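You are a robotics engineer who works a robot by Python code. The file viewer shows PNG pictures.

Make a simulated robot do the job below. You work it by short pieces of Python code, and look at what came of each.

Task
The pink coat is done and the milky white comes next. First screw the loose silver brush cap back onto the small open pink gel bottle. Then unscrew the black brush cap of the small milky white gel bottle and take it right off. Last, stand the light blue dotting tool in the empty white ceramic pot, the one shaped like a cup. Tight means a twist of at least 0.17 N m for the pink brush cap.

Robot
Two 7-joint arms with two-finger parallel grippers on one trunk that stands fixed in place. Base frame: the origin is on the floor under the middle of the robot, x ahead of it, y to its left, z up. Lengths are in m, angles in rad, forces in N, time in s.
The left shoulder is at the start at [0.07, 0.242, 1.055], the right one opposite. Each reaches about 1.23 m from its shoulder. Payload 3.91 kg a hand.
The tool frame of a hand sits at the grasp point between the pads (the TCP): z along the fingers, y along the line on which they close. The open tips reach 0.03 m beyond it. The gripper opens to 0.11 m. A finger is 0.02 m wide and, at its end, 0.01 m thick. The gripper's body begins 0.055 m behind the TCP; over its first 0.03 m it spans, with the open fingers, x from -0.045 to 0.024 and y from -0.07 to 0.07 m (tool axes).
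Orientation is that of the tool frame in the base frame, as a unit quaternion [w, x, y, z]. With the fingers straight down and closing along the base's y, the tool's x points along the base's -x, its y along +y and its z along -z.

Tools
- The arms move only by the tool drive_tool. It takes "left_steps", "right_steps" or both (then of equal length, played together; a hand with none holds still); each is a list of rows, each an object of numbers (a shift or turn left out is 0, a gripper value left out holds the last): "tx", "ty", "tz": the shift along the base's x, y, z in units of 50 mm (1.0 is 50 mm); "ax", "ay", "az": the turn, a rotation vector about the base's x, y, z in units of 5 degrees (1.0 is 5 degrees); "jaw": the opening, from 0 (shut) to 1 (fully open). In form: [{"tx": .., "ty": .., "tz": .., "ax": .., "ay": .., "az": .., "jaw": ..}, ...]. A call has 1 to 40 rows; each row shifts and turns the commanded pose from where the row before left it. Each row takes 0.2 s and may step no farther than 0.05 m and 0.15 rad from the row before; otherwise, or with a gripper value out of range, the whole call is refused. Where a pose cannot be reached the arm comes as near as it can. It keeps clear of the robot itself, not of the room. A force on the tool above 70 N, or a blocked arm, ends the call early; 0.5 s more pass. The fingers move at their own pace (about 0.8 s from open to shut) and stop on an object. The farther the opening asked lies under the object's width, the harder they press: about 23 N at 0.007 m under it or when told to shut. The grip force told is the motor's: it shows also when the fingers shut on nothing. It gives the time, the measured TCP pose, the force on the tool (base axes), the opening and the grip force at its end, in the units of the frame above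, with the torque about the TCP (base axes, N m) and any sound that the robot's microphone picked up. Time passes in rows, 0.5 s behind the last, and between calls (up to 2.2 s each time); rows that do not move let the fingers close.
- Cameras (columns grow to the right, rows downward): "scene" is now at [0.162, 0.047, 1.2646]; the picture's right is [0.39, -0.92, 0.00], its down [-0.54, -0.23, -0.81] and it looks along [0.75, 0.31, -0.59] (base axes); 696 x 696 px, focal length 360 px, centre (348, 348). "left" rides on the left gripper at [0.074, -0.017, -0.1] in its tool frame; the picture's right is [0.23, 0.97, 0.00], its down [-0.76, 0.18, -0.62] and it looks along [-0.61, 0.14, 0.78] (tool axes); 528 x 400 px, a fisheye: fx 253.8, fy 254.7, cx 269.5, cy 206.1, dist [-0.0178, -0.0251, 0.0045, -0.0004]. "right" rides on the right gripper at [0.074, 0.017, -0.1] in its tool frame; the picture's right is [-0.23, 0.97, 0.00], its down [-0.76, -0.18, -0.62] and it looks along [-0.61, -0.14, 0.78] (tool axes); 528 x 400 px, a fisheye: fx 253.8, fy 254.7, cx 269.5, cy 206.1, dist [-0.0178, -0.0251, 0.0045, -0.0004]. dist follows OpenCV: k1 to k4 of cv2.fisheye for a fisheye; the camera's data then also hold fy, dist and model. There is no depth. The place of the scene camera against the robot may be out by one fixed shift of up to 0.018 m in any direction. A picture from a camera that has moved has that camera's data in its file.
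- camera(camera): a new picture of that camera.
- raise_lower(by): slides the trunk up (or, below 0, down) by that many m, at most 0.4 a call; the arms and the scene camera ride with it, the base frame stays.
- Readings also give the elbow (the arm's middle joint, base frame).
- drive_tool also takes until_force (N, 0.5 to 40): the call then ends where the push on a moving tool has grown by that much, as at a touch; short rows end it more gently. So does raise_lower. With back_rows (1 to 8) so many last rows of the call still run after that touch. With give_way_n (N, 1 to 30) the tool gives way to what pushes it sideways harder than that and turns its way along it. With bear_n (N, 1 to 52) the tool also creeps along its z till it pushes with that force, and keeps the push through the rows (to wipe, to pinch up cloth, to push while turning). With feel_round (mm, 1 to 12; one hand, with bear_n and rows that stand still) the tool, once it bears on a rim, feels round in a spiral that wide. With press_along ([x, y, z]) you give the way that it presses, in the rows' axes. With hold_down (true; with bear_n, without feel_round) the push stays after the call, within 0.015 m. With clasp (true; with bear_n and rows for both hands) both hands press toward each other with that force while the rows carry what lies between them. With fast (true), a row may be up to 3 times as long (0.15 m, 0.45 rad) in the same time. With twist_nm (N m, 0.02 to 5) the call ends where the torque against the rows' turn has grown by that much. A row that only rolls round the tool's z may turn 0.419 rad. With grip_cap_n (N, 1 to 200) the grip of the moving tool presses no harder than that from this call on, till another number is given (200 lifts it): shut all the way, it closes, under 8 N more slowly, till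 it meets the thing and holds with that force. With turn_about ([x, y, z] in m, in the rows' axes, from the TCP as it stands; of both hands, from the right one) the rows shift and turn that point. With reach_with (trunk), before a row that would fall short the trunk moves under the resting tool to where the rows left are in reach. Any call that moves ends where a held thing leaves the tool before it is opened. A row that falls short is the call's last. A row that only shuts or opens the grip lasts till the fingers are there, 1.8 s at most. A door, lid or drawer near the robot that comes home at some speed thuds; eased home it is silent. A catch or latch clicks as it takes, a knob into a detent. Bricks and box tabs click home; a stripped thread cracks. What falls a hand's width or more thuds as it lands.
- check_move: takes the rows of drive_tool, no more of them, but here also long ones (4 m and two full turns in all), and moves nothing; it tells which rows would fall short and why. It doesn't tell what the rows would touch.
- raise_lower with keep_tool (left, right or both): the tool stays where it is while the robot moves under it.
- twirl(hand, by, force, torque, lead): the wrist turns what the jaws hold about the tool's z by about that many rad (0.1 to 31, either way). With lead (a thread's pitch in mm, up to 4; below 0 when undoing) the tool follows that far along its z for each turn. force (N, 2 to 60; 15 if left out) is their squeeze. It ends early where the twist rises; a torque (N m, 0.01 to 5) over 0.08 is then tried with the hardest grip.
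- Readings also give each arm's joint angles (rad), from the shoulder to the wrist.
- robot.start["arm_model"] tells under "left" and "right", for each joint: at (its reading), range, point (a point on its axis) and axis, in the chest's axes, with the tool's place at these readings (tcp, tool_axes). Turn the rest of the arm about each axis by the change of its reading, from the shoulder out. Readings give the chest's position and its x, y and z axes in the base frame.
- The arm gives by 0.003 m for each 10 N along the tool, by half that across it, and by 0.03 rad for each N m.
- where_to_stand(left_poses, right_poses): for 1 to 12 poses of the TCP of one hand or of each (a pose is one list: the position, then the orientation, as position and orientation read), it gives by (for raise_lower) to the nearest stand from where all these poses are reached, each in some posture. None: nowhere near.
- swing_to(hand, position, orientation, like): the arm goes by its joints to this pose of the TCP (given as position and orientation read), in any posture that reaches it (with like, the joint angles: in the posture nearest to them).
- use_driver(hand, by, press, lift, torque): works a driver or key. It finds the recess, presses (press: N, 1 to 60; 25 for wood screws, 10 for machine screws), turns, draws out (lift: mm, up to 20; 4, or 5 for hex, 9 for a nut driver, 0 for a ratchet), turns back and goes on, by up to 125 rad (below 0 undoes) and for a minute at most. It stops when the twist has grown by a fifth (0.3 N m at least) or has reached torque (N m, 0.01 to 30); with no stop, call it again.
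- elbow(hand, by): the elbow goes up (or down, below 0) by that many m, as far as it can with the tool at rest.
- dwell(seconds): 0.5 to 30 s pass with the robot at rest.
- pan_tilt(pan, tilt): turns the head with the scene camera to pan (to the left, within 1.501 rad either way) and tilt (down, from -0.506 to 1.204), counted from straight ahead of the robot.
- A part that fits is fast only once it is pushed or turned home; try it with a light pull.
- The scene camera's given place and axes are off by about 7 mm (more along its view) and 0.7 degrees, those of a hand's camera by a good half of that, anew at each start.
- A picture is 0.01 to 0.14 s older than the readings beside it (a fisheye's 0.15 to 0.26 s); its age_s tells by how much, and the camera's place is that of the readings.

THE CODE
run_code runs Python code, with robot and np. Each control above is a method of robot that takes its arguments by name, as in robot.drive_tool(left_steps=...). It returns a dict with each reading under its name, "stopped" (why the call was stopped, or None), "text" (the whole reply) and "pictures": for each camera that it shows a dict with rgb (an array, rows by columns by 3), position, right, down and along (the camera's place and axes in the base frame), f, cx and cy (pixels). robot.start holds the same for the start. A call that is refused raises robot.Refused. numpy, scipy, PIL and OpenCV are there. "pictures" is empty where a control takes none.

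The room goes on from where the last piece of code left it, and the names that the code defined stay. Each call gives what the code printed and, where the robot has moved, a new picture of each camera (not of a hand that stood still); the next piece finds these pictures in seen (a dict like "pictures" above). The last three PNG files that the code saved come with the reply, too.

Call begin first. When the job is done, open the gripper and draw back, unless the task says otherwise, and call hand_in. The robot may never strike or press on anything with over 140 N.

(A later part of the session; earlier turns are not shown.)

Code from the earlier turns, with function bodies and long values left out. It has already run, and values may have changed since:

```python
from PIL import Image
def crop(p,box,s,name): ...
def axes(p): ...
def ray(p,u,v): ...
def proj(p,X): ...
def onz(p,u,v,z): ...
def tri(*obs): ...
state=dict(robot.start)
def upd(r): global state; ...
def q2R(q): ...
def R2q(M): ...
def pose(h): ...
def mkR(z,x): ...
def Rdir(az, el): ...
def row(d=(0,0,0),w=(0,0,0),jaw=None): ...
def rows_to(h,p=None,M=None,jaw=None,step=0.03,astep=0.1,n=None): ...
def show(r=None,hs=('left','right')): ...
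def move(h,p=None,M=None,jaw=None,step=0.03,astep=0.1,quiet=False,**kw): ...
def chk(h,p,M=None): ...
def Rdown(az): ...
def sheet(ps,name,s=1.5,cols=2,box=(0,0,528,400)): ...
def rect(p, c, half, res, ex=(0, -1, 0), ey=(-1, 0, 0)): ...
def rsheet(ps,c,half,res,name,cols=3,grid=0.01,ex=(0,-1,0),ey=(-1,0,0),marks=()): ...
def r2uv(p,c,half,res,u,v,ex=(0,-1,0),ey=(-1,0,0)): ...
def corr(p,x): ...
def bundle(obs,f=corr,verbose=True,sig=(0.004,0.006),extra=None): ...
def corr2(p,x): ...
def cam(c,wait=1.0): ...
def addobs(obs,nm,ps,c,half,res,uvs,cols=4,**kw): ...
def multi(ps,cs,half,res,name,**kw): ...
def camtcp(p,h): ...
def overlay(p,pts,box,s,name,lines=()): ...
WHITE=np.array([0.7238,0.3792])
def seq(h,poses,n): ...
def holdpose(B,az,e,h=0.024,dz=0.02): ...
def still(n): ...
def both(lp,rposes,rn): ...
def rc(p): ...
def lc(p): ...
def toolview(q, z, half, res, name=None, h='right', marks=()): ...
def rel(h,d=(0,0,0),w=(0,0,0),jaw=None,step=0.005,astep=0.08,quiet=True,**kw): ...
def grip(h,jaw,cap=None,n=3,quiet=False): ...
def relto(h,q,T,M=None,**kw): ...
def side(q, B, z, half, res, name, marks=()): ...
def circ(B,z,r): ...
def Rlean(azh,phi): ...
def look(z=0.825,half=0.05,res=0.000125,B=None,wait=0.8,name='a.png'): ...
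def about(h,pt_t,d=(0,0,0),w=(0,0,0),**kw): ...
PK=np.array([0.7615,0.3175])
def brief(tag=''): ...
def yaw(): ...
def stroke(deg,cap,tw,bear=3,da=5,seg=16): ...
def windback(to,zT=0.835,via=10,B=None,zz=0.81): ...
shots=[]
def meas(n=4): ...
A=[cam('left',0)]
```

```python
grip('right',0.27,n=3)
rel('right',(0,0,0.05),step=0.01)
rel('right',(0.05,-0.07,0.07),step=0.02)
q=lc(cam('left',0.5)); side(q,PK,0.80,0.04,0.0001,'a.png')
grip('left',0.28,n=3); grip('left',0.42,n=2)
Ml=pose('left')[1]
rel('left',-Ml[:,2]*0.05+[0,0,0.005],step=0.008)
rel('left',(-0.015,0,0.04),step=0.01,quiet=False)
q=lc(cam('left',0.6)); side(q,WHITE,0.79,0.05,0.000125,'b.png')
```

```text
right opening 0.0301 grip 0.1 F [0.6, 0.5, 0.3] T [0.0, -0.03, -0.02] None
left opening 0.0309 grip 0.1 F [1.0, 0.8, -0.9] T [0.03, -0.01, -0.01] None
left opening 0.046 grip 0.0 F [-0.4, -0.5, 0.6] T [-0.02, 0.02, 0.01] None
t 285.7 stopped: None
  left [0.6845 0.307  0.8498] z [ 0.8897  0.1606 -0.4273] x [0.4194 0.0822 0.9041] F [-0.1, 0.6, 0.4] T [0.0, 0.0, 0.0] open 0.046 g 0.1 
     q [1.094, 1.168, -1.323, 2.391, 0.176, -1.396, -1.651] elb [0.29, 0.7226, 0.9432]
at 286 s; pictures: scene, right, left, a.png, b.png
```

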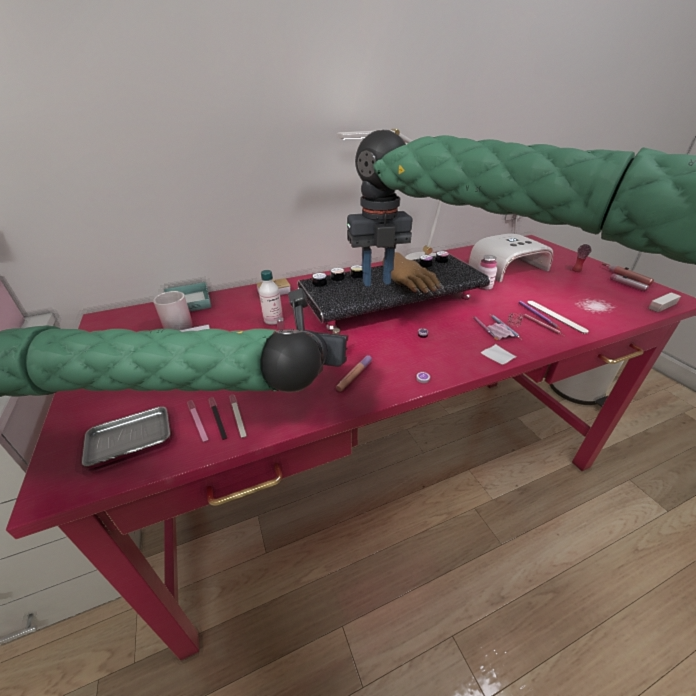

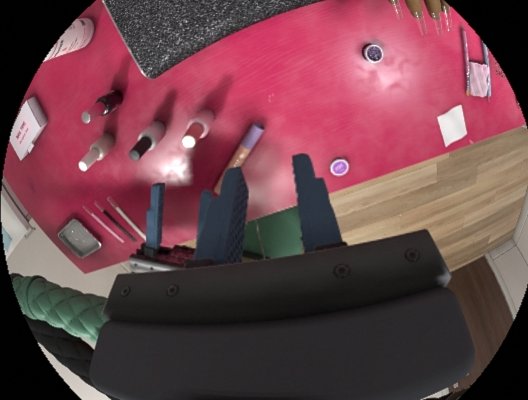

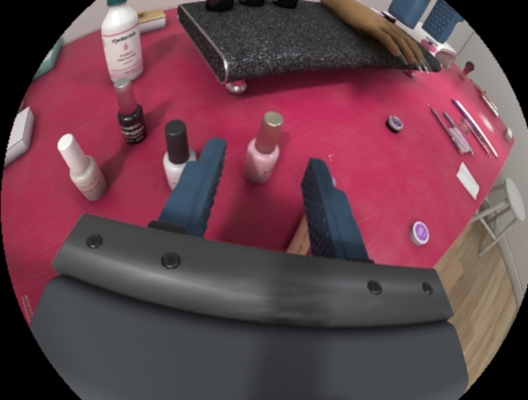

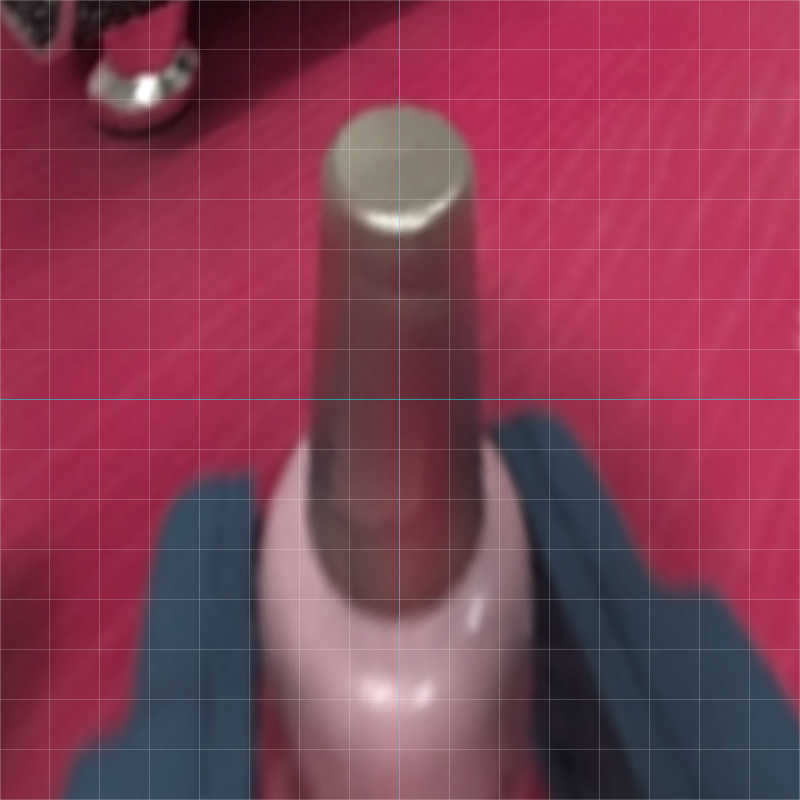

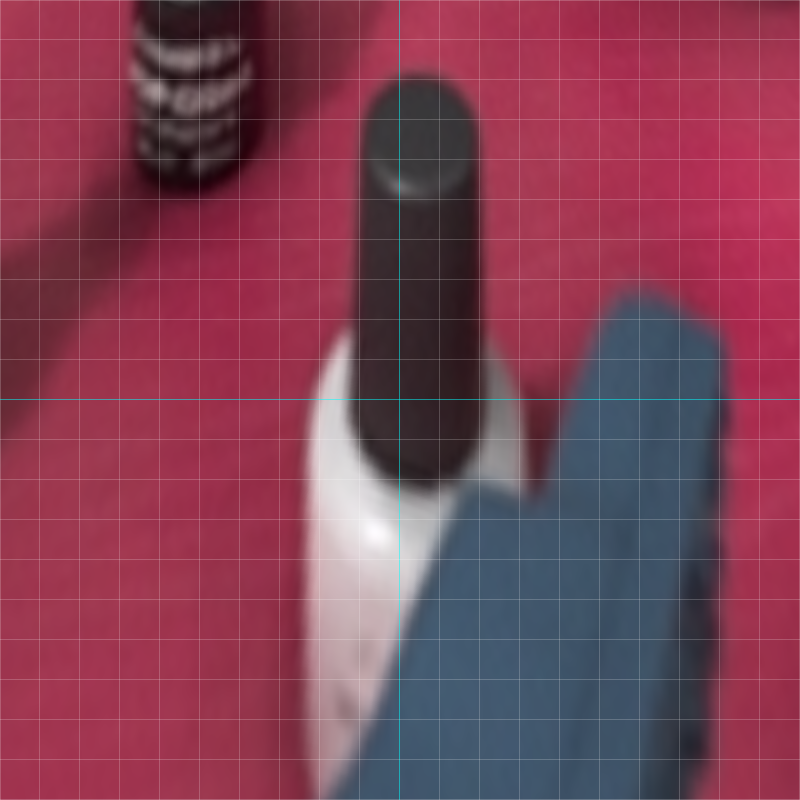

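```python
WH=WHITE+np.array([0.0025,-0.0005])
Th,Mh=holdpose(WH,10,25,h=0.020,dz=0.0185)
pre=Th-Mh[:,2]*0.06+[0,0,0.008]
print(pre,chk('left',pre,Mh),chk('left',Th,Mh))
rel('left',(-0.03,0,0),step=0.015)
move('left',pre+[-0.005,0,0.03],Mh,step=0.015,quiet=True)
move('left',pre,Mh,step=0.01,quiet=True)
q=lc(cam('left',0.6))
relto('left',q,Th-Mh[:,2]*0.025+[0,0,0.002],Mh,step=0.006,until_force=4)
q=lc(cam('left',0.6)); print(q['T'],q['tcp'],Th-Mh[:,2]*0.025+[0,0,0.002])
overlay(q,[q['T']+q['M']@np.array([0.01,y,0.03]) for y in (-0.023,0.023)],(180,40,360,220),5,'a.png',lines=[circ(WH,0.8235,0.007),circ(WH,0.784,0.0135)])
```

```text
[0.6562 0.3663 0.8109] every row is in reach every row is in reach
[0.6873 0.3715 0.7901] [0.6903 0.3717 0.7902] [0.6875 0.3719 0.7901]
at 293 s; pictures: scene, left, a.png
```

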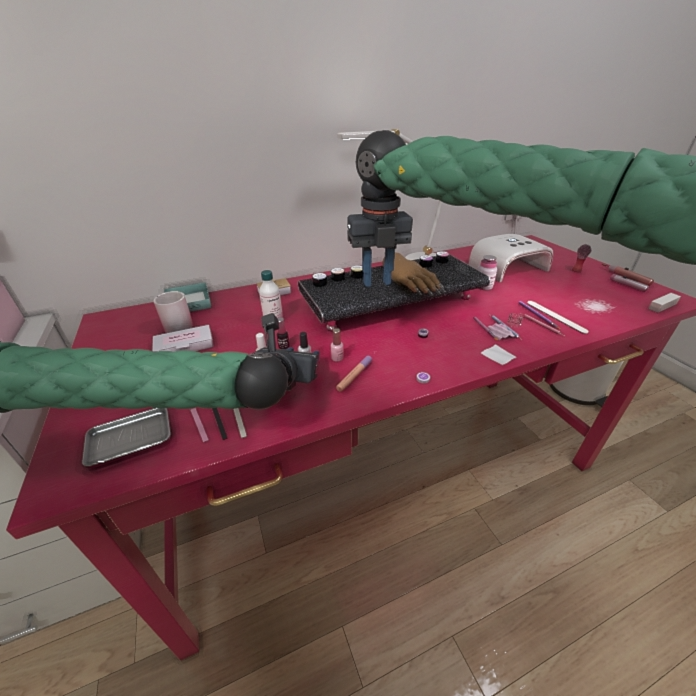

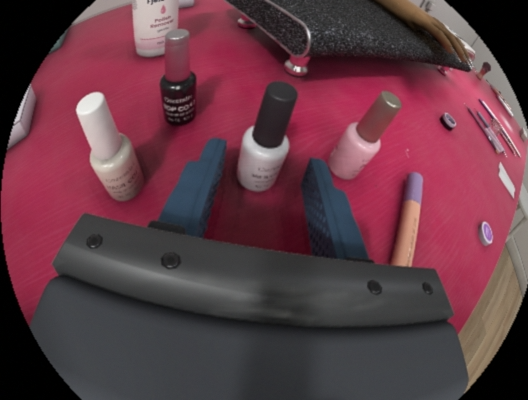

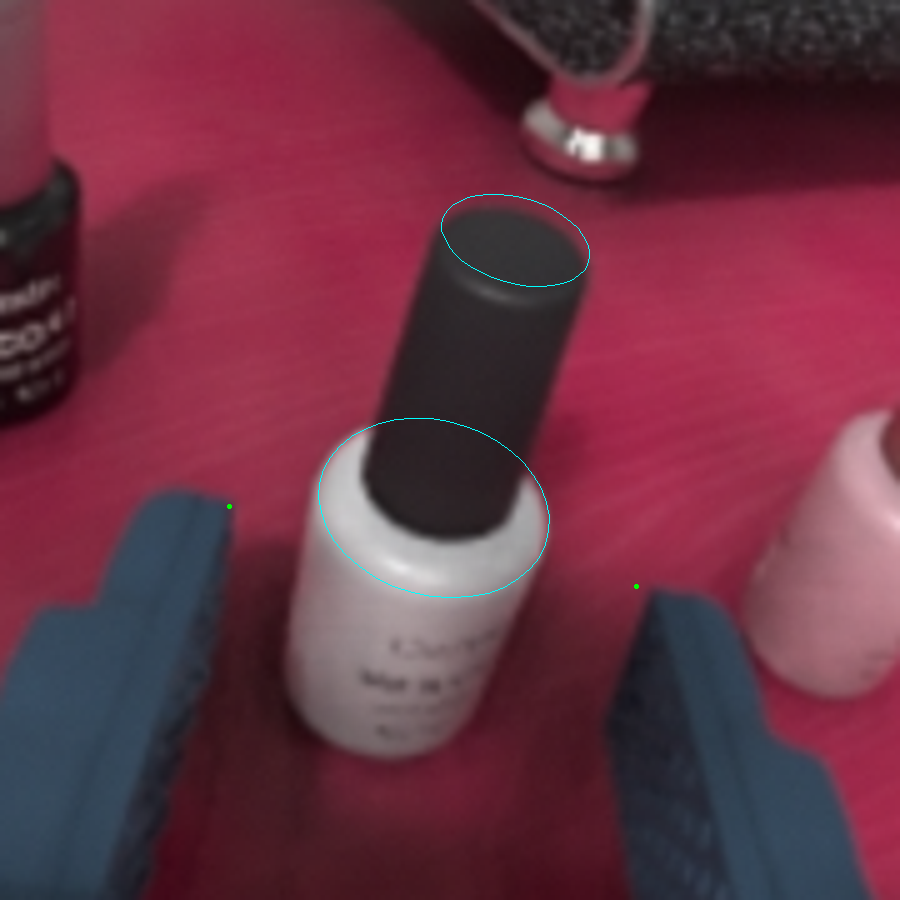

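```python
relto('left',q,Th+[-0.001,0.0014,0],Mh,step=0.004,until_force=3)
A=[cam('left',0.6)]; q=lc(A[0]); print(q['T'],q['tcp'],Th)
grip('left',0.0,cap=7,n=5)
grip('left',0.0,cap=200,n=4)
A.append(cam('left',0.5))
sheet(A,'c.png',s=4,cols=2,box=(195,80,345,240))
t=robot.check_move(right_steps=seq('right',[(np.r_[WH,0.93],Rdown(10)),(np.r_[WH,0.833],Rdown(10)),(np.r_[WH,0.833],Rdown(-60)),(np.r_[WH,0.833],Rdown(100))],[6,4,4,8]))['text']; print(t)
if t=='every row is in reach':
    move('right',np.r_[WH,0.93],Rdown(10),step=0.02,quiet=True,jaw=0.26)
    move('right',np.r_[WH,0.875],Rdown(10),step=0.01)
    ql,qr,exl,exr=look(z=0.82,half=0.04,res=0.0001,B=WH)
    print(toolview(qr,0.8235,0.03,0.0001,'b.png'))
```

```text
[0.7096 0.3763 0.778 ] [0.7096 0.375  0.7781] [0.7098 0.3758 0.7775]
left opening 0.0269 grip 6.7 F [0.4, -0.2, 0.1] T [-0.04, 0.04, 0.01] None
left opening 0.0266 grip 21.4 F [-0.8, 0.8, 0.3] T [-0.01, -0.04, -0.02] None
every row is in reach
t 303.1 stopped: None
  right [0.7269 0.3782 0.8738] z [-0.004  -0.0003 -1.    ] x [ 0.9855  0.1694 -0.004 ] F [-0.7, 0.6, 0.2] T [0.0, 0.02, 0.01] open 0.0289 g 0.0 
     q [1.67, -0.175, -1.653, 1.227, -1.452, 1.504, 1.225] elb [0.5953, -0.11, 1.0981]
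exl [ 0.0112 -0.9999  0.    ] exr [ 0.0916  0.9958 -0.    ] Tr [0.7288 0.3767 0.8763] [0.7267 0.3781 0.8741] F [0.3, 0.2, -0.4] FL [-0.8, 0.8, 0.3]
(array([0.7286, 0.3767, 0.8235]), array([ 0.1694, -0.9855,  0.    ]), array([-0.9855, -0.1694, -0.    ]))
at 304 s; pictures: scene, right, left, c.png, a.png, b.png
```

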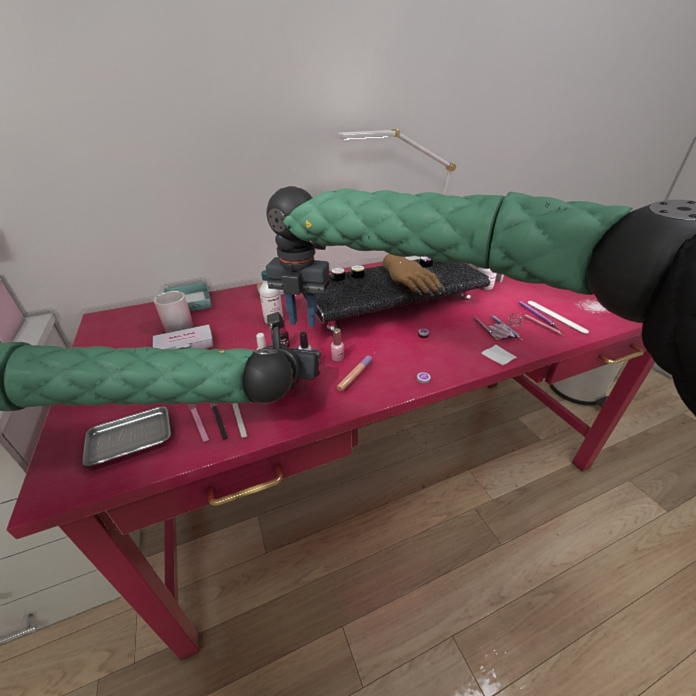

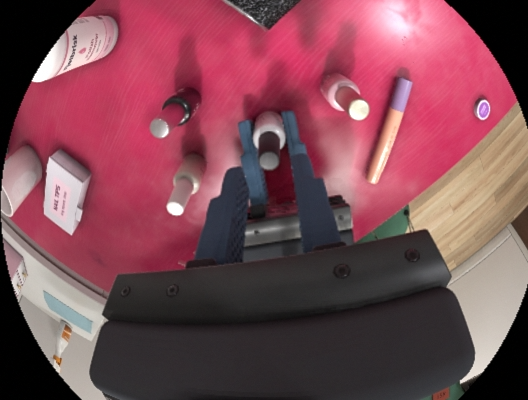

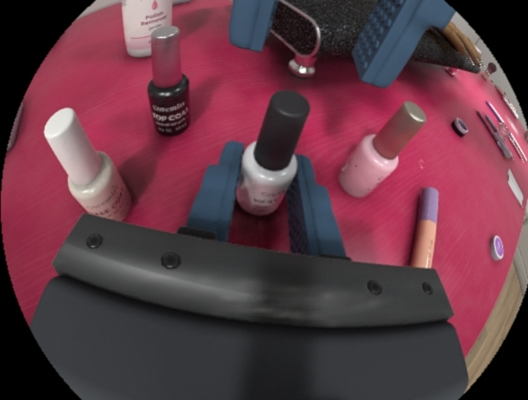

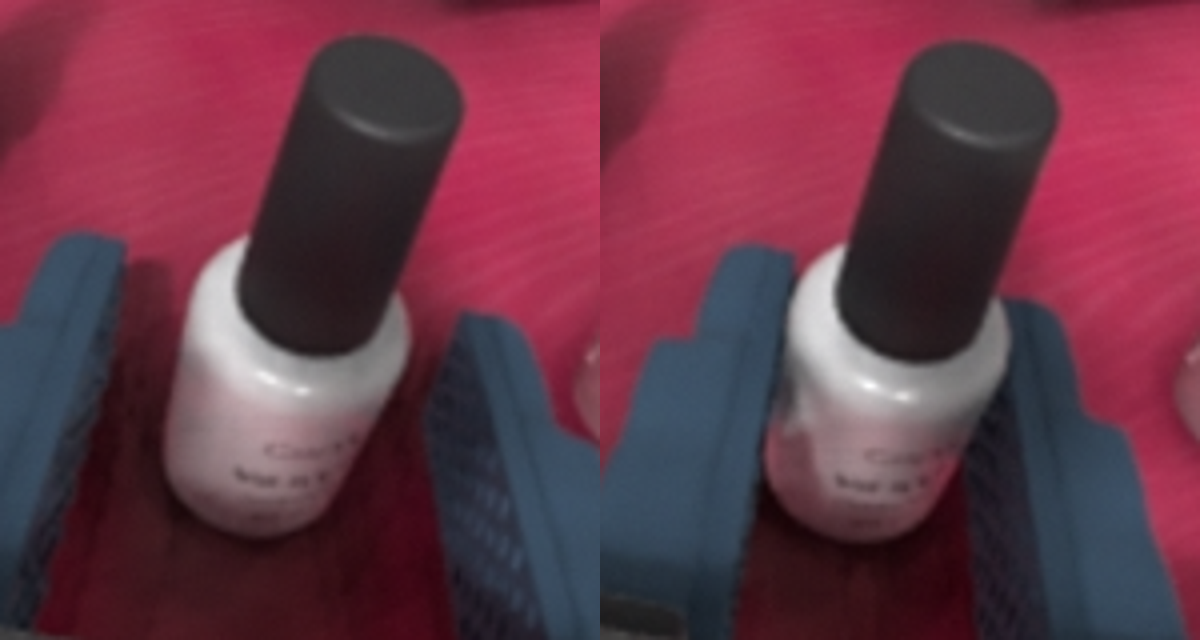

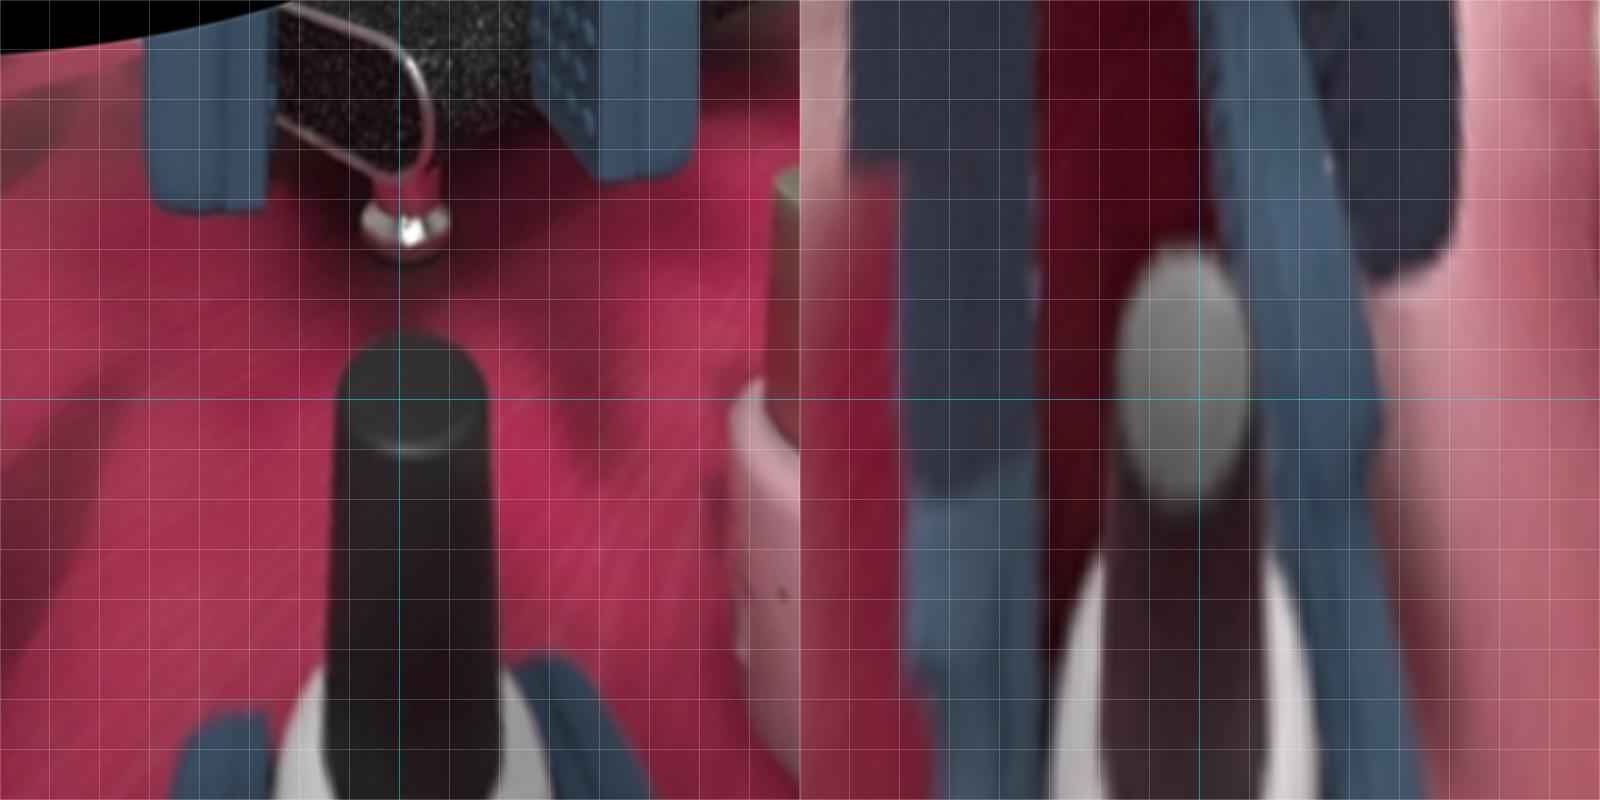

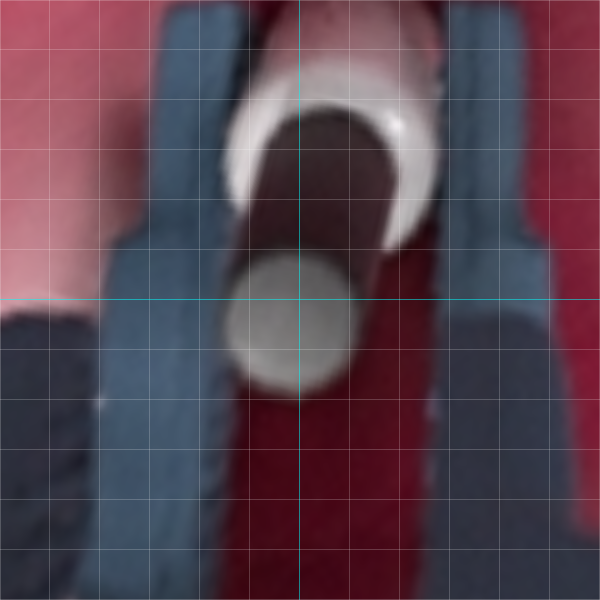

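```python
rel('right',(-0.0025,0.0002,-0.015),step=0.005)
rel('right',(0,0,-0.029),step=0.003,until_force=3,quiet=False)
qa=rc(cam('right',0.6)); print(toolview(qa,0.8235,0.025,0.0001,'t1.jpg'),qa['tcp'])
rel('right',w=(0,0,np.radians(-70)),astep=0.08,until_force=3,quiet=False)
qb=rc(cam('right',0.6)); print(toolview(qb,0.8235,0.025,0.0001,'t2.jpg'),qb['tcp'])
Image.fromarray(np.hstack([np.array(Image.open('t1.jpg')),np.array(Image.open('t2.jpg'))])).save('a.png')
```

```text
t 307.5 stopped: None
  right [0.7224 0.377  0.8319] z [-0.004  -0.0003 -1.    ] x [ 0.9855  0.1694 -0.004 ] F [0.4, -0.4, -0.1] T [0.0, 0.01, 0.01] open 0.0289 g 0.1 
     q [1.628, -0.176, -1.686, 1.237, -1.482, 1.466, 1.236] elb [0.5995, -0.1136, 1.0779]
(array([0.7239, 0.3765, 0.8235]), array([ 0.1694, -0.9855,  0.    ]), array([-0.9855, -0.1694, -0.    ])) [0.7226 0.377  0.8323]
t 311.9 stopped: None
  right [0.7235 0.3779 0.8316] z [-0.001  -0.0017 -1.    ] x [ 0.4898 -0.8718  0.001 ] F [0.1, -0.8, -0.4] T [-0.02, 0.05, -0.05] open 0.0289 g 0.2 
     q [1.653, -0.18, -1.719, 1.236, -1.447, 1.442, 2.459] elb [0.5914, -0.1102, 1.0871]
(array([0.725 , 0.3772, 0.8235]), array([-0.8696, -0.4937,  0.    ]), array([-0.4937,  0.8696, -0.    ])) [0.7235 0.3783 0.8315]
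at 313 s; pictures: scene, right, a.png
```

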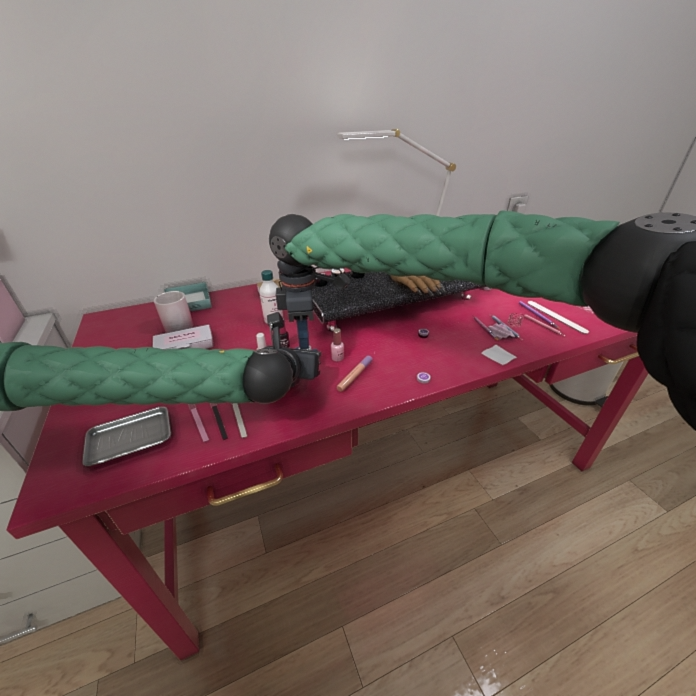

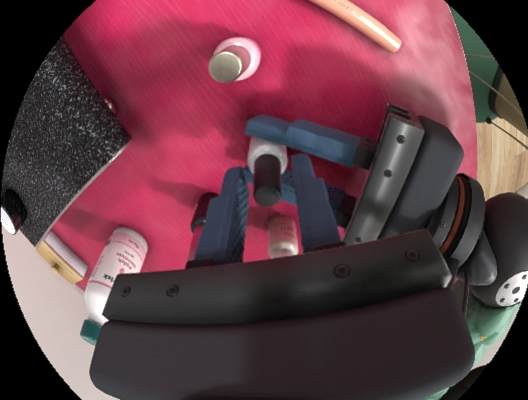

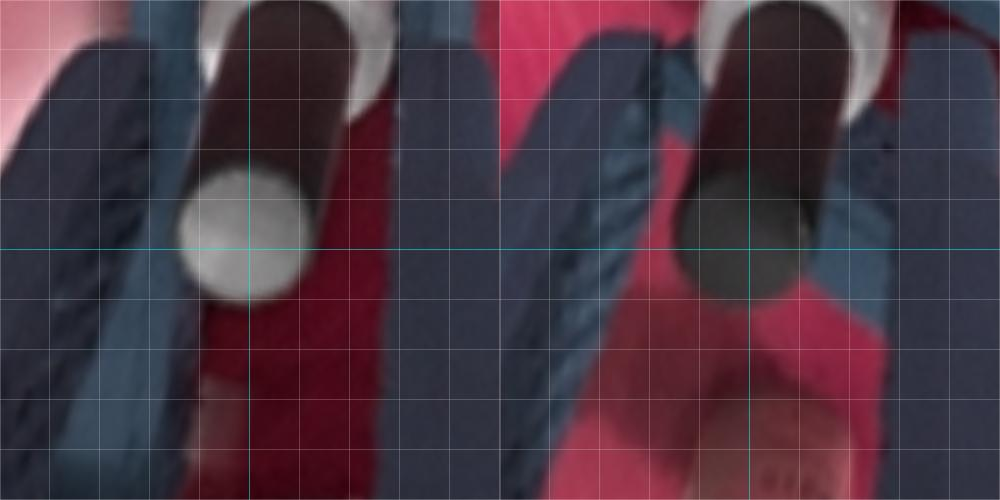

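```python
rel('right',(0.0006,0.0002,-0.001))
PK0=PK; PK=np.array([0.726,0.3775])
grip('right',0.0,cap=200,n=4); meas(2)
A=[cam('left',0)]
for k,dd in enumerate([2,3,5,10,20]):
    n=max(2,int(dd/2))
    r=upd(robot.drive_tool(right_steps=[row((0,0,0.003*dd/360/n),(0,0,np.radians(dd/n)))]*n,twist_nm=0.45))
    meas(2)
    if r['stopped']: print(r['stopped']); break
A.append(cam('left',0))
sheet(A,'a.png',s=4,cols=2,box=(195,80,345,240))
```

```text
right opening 0.0157 grip 23.3 F [0.3, -0.2, 0.8] T [0.01, 0.02, -0.01] None
az -60.4 F [ 0.  -0.2  0.6] T [ 0.03 -0.05  0.02] | L F [-1.2  0.2  0. ] Tz about bottle 0.021 o 0.0157 0.0262 []
az -58.6 F [ 3.4  1.  -0.3] T [ 0.025 -0.085 -0.17 ] | L F [-3.  -0.8  0.4] Tz about bottle 0.171 o 0.0157 0.0262 []
az -55.9 F [2.6 0.  0.8] T [ 0.005 -0.105 -0.215] | L F [-2.   0.2  0.2] Tz about bottle 0.248 o 0.0158 0.0262 []
az -50.7 F [ 3.   1.6 -0. ] T [ 0.05  -0.085 -0.235] | L F [-2.6 -1.4  1.2] Tz about bottle 0.241 o 0.0162 0.0262 []
az -40.9 F [3.  0.4 0.5] T [ 0.015 -0.075 -0.165] | L F [-2.5 -0.2  0.8] Tz about bottle 0.178 o 0.0168 0.0262 []
az -20.6 F [2.1 1.6 0.3] T [ 0.03  -0.045 -0.015] | L F [-2.2 -1.   1.2] Tz about bottle 0.032 o 0.0159 0.0262 []
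at 326 s; pictures: scene, right, a.png
```

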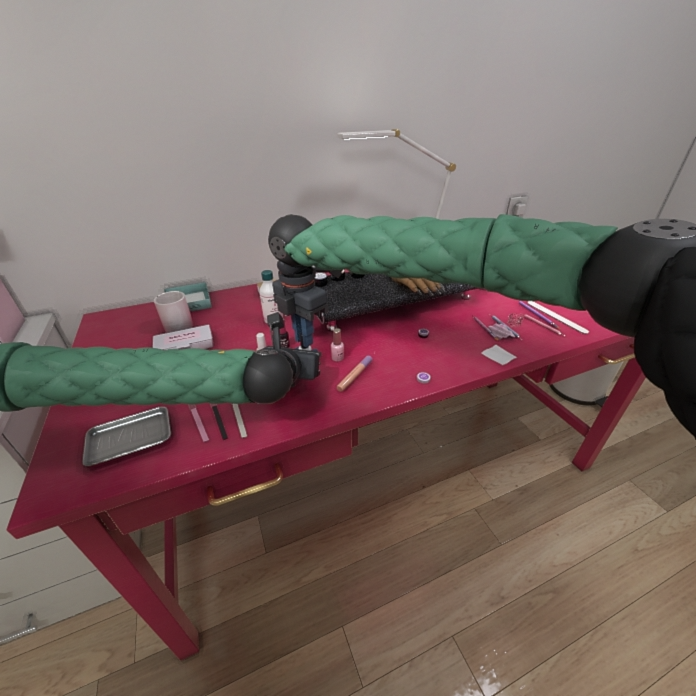

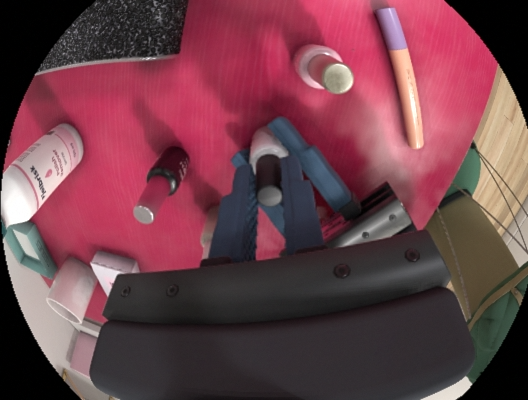

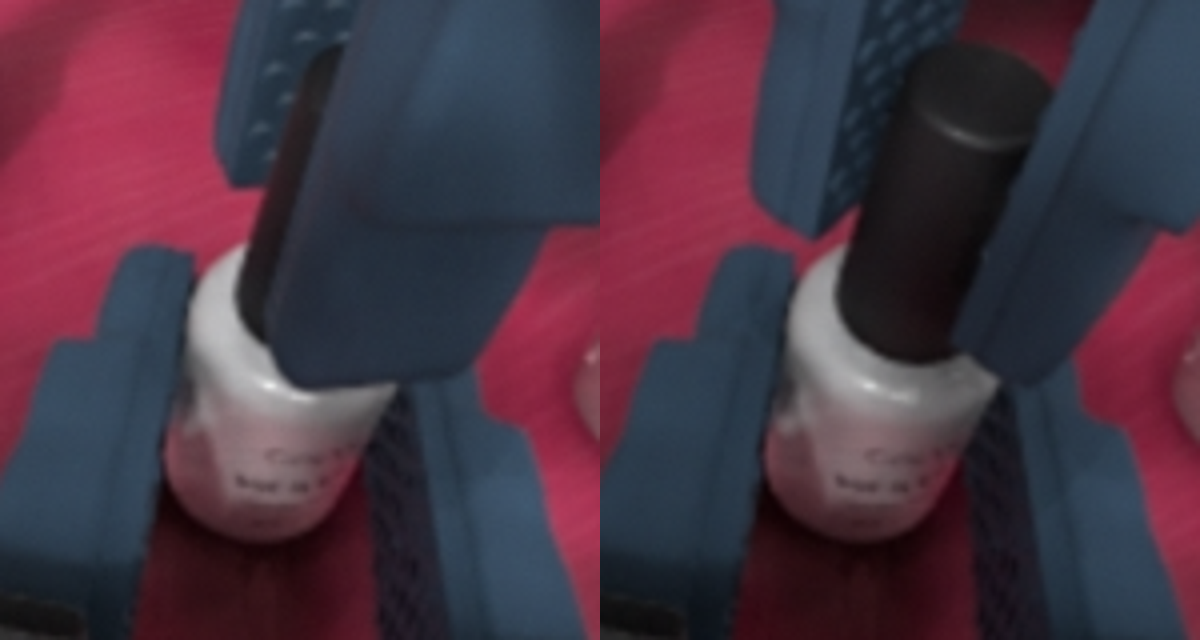

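```python
for k,dd in enumerate([4,4,4]):
    n=2
    r=upd(robot.drive_tool(right_steps=[row((0,0,0),(0,0,np.radians(dd/n)))]*n,twist_nm=0.45))
    meas(2)
    if r['stopped']: print(r['stopped']); break
```

```text
az -16.7 F [1.8 2.2 0.2] T [ 0.045 -0.05  -0.055] | L F [-1.2 -1.8  1.6] Tz about bottle 0.086 o 0.0158 0.0262 []
az -12.7 F [0.6 1.6 1.9] T [ 0.045  0.04  -0.16 ] | L F [-1.4 -1.8  1.7] Tz about bottle 0.189 o 0.0156 0.0262 []
az -8.9 F [2.3 2.8 0.2] T [ 0.07  -0.055 -0.285] | L F [-1.2 -2.2  0.9] Tz about bottle 0.287 o 0.0157 0.0262 []
at 331 s; pictures: scene, right
```

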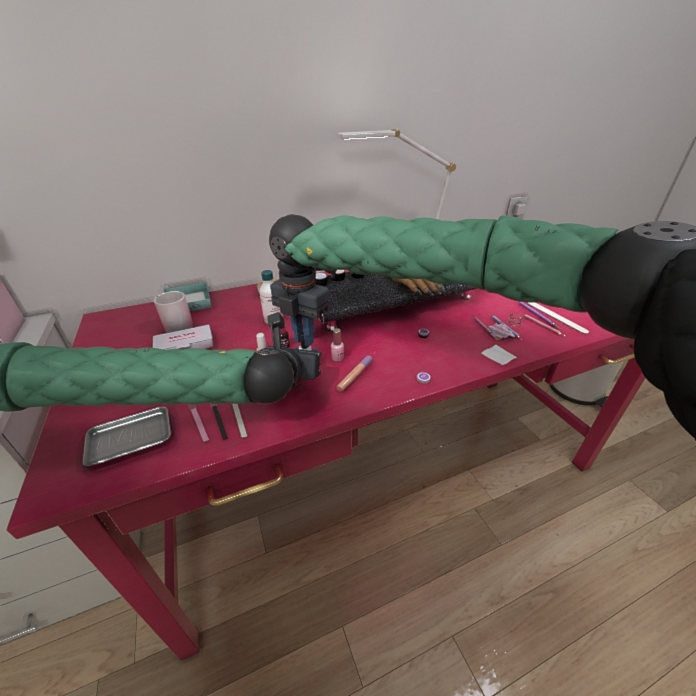

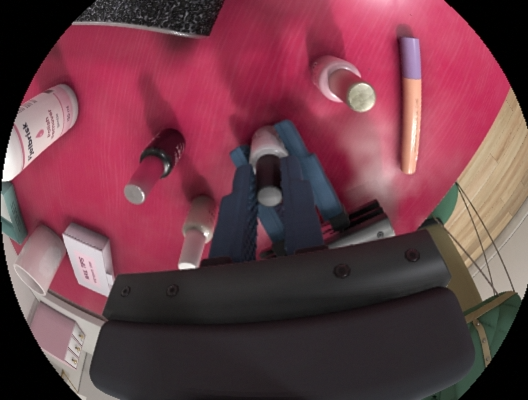

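```python
for k,dd in enumerate([2,2,3,3]):
    n=1
    r=upd(robot.drive_tool(right_steps=[row((0,0,0),(0,0,np.radians(dd/n)))]*n,twist_nm=0.45))
    brief()
    meas(2)
    if r['stopped'] or state['right_opening']>0.0163: print(r['stopped']); break
```

```text
az -7 p [0.7252, 0.3776, 0.8316] F [1.7, 4.2, 0.9] T [0.09, -0.06, -0.26] o 0.0164 g 22.8 | L F [-1.2, -3.5, 1.9] T [0.12, -0.06, 0.2] o 0.0262 | None
az -7.0 F [2.  2.8 0.7] T [ 0.08  -0.045 -0.265] | L F [-1.8 -2.8  1.3] Tz about bottle 0.274 o 0.0164 0.0262 []
None
at 332 s; pictures: scene
```

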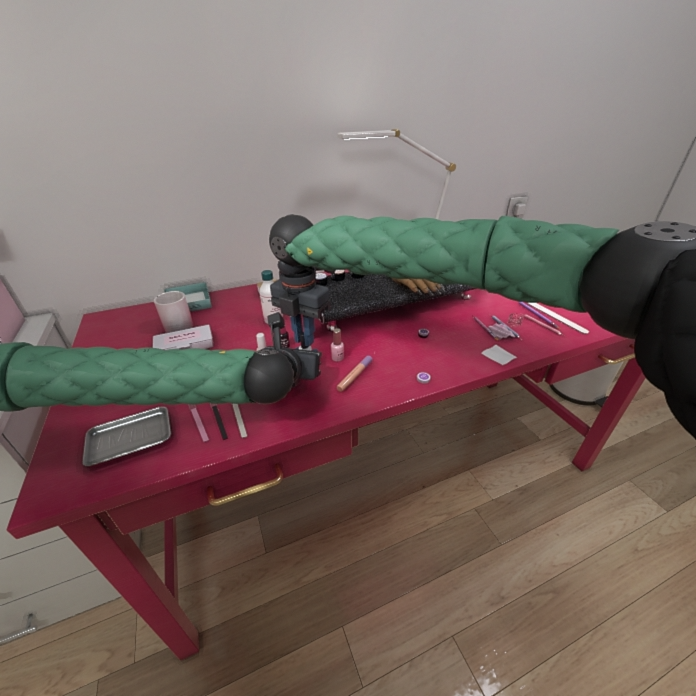

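```python
grip('right',0.22,n=3)
rel('right',w=(0,0,np.radians(-9)),astep=0.08)
rel('right',(0,0,-0.009),step=0.001,until_force=2.5,quiet=False)
ql,qr,exl,exr=look(z=0.80,half=0.03,res=0.000075,B=PK)
```

```text
right opening 0.0242 grip 0.0 F [0.3, -0.9, 0.7] T [-0.01, -0.01, 0.03] None
t 336.5 stopped: None
  right [0.7241 0.3786 0.8222] z [-0.0008 -0.0059 -1.    ] x [ 0.9636 -0.2675  0.0008] F [-0.5, -1.0, 1.1] T [-0.03, 0.06, 0.0] open 0.0239 g 0.1 
     q [1.627, -0.182, -1.705, 1.23, -1.477, 1.45, 1.672] elb [0.5965, -0.1083, 1.0758]
exl [-0.0078 -1.      0.    ] exr [ 0.4898  0.8718 -0.    ] Tr [0.7252 0.3773 0.8227] [0.7241 0.3786 0.8221] F [0.0, 0.4, 0.2] FL [-0.5, -0.2, 1.5]
at 337 s; pictures: scene, right, a.png
```

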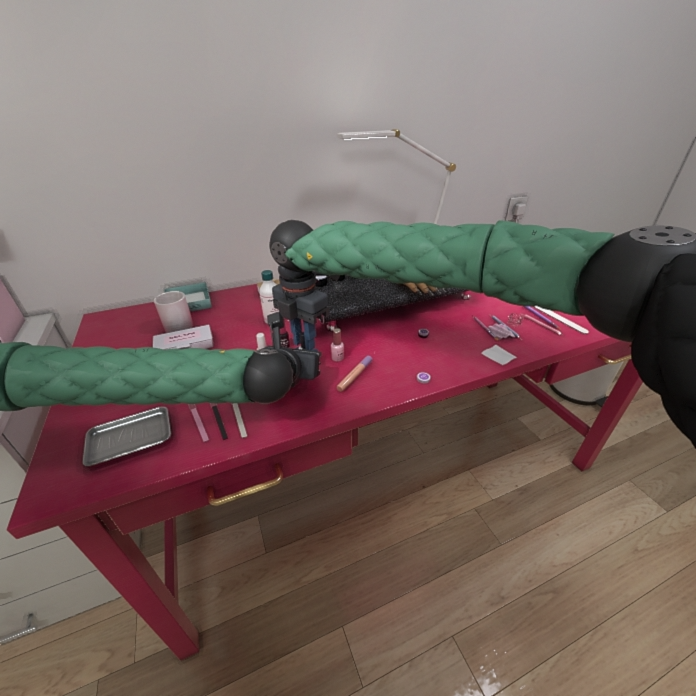

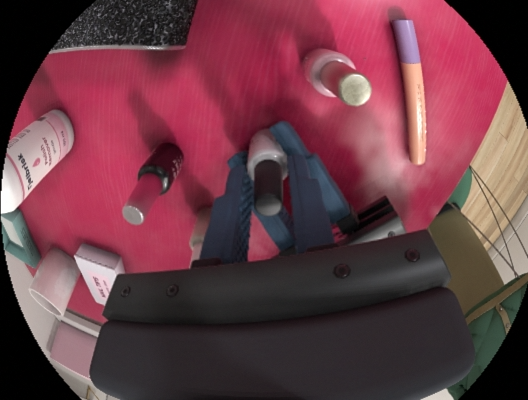

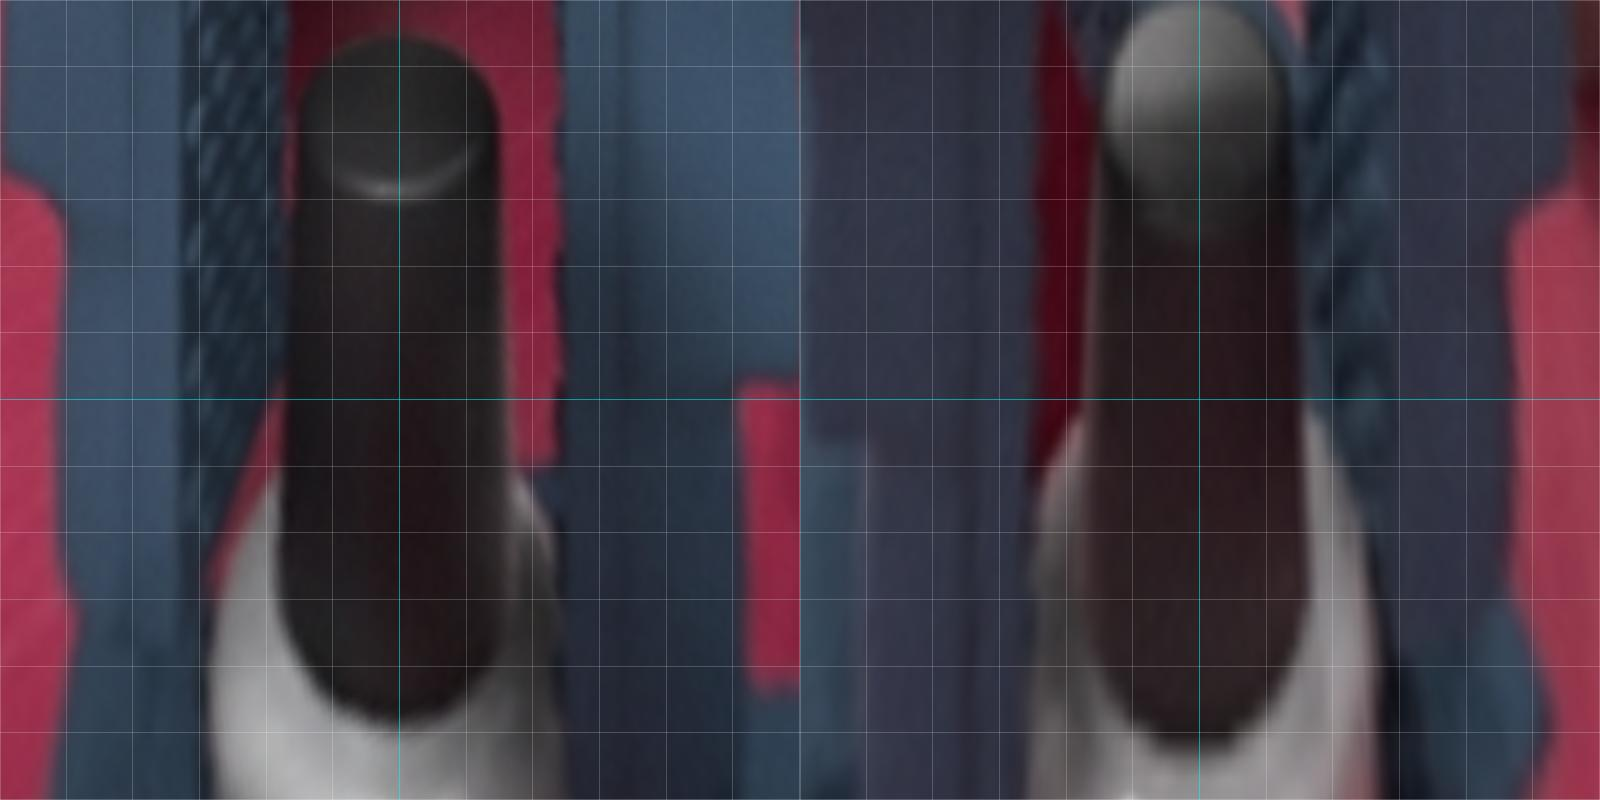

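```python
rel('right',(0.0005,0,-0.002),step=0.001,until_force=2.5)
grip('right',0.0,cap=200,n=4); meas(2)
for k,dd in enumerate([6,4,4]):
    n=2
    r=upd(robot.drive_tool(right_steps=[row((0,0,0),(0,0,np.radians(dd/n)))]*n,twist_nm=0.5))
    brief()
    meas(2)
    if r['stopped']: print(r['stopped']); break
```

```text
STOP stopped in row 3 (right hand): the force on the tool changed by as much as was asked (hand on the other arm); the commanded pose now lies on the row's line, as far along as the tool got
right opening 0.0166 grip 22.8 F [1.2, -0.1, 1.1] T [0.01, -0.06, 0.01] None
az -15.5 F [1.4 0.1 1.9] T [-0.015 -0.06   0.   ] | L F [-0.9 -0.8  1.7] Tz about bottle 0.026 o 0.0166 0.0262 []
 az -10 p [0.725, 0.3792, 0.8219] F [-0.4, 0.9, 0.1] T [0.03, 0.0, -0.34] o 0.0168 g 23.2 | L F [-0.3, -1.2, 2.1] T [0.04, -0.02, 0.32] o 0.0262 | None
az -10.2 F [-0.8  1.9 -0.4] T [ 0.065 -0.015 -0.335] | L F [-0.4 -1.6  1.2] Tz about bottle 0.335 o 0.0165 0.0262 []
 az -6 p [0.7238, 0.3792, 0.8206] F [2.7, 0.9, 2.0] T [0.02, -0.08, -0.32] o 0.0165 g 22.7 | L F [-1.7, -1.3, 1.5] T [0.04, -0.05, 0.37] o 0.0262 | None
az -5.8 F [3.1 0.4 2. ] T [-0.015 -0.09  -0.325] | L F [-2.  -0.9  1.5] Tz about bottle 0.352 o 0.0165 0.0262 []
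 az -2 p [0.7235, 0.3792, 0.8206] F [4.2, 0.1, -0.1] T [-0.01, -0.11, -0.34] o 0.0165 g 22.6 | L F [-2.9, -0.8, 1.2] T [0.02, -0.07, 0.31] o 0.0262 | None
az -2.1 F [ 3.2 -0.3 -0.2] T [ 0.    -0.08  -0.335] | L F [-3.3 -0.8  1.3] Tz about bottle 0.328 o 0.0165 0.0262 []
at 346 s; pictures: scene, right
```

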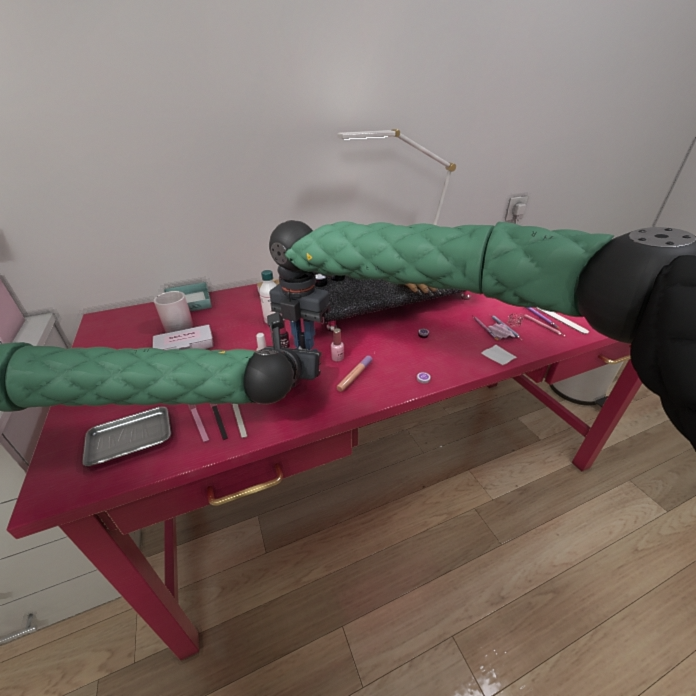

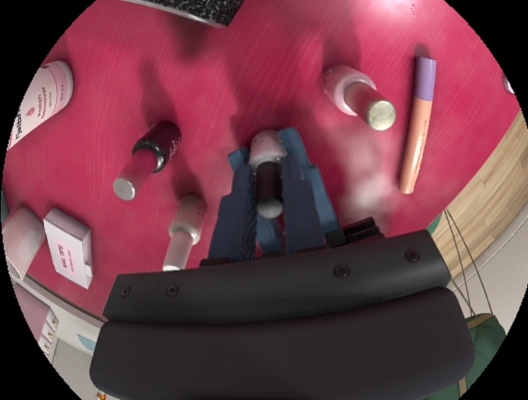

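```python
A.append(cam('left',0))
sheet([A[0],A[1],A[-1]],'a.png',s=6,cols=3,box=(220,150,310,225))
```

```text
at 346 s; pictures: a.png
```

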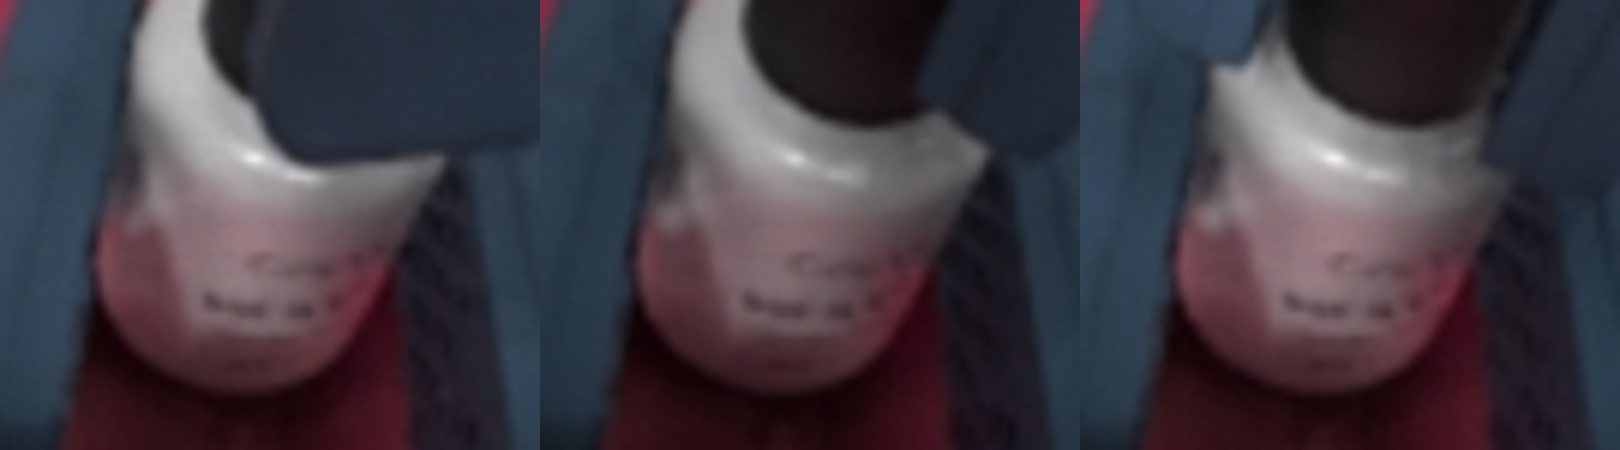

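```python
for k in range(5):
    r=upd(robot.drive_tool(right_steps=[row((0,0,0.00005),(0,0,np.radians(2.5)))]*2,twist_nm=0.3))
    tz,tl=meas(2)
    if r['stopped']: print(r['stopped']); break
print(r['text'][-300:])
```

```text
az 3.2 F [3.2 2.  0.4] T [ 0.065 -0.07  -0.245] | L F [-2.2 -1.8  1.2] Tz about bottle 0.234 o 0.0165 0.0262 []
az 8.5 F [ 2.4  2.3 -0.4] T [ 0.045 -0.065 -0.165] | L F [-2.4 -1.5  1. ] Tz about bottle 0.174 o 0.0165 0.0262 []
az 13.6 F [-0.4  1.1  0.3] T [ 0.065  0.02  -0.095] | L F [-0.2 -1.4  2.1] Tz about bottle 0.102 o 0.0165 0.0262 []
az 18.4 F [ 1.2  2.3 -3.2] T [ 0.075 -0.05   0.025] | L F [-1.2 -2.6  2.8] Tz about bottle 0.014 o 0.0165 0.0262 []
az 23.3 F [-0.4  0.8 -3.4] T [ 0.035 -0.03  -0.03 ] | L F [ 1.4 -1.4  3.2] Tz about bottle 0.009 o 0.0165 0.0262 []

right_elbow: [0.5956, -0.1121, 1.0699]
right joints allow a turn about the tool's z of: [2.094, -3.84]
trunk travel left (down, up): [-0.497, 0.443]
chest position: [0.0093, 0.0056, 1.0516]
chest axes: [[1.0, 0.0, -0.009], [0.0, 1.0, -0.0056], [0.009, 0.0056, 0.9999]]
head pan, tilt: [0.398, 0.618]
at 354 s; pictures: scene, right
```

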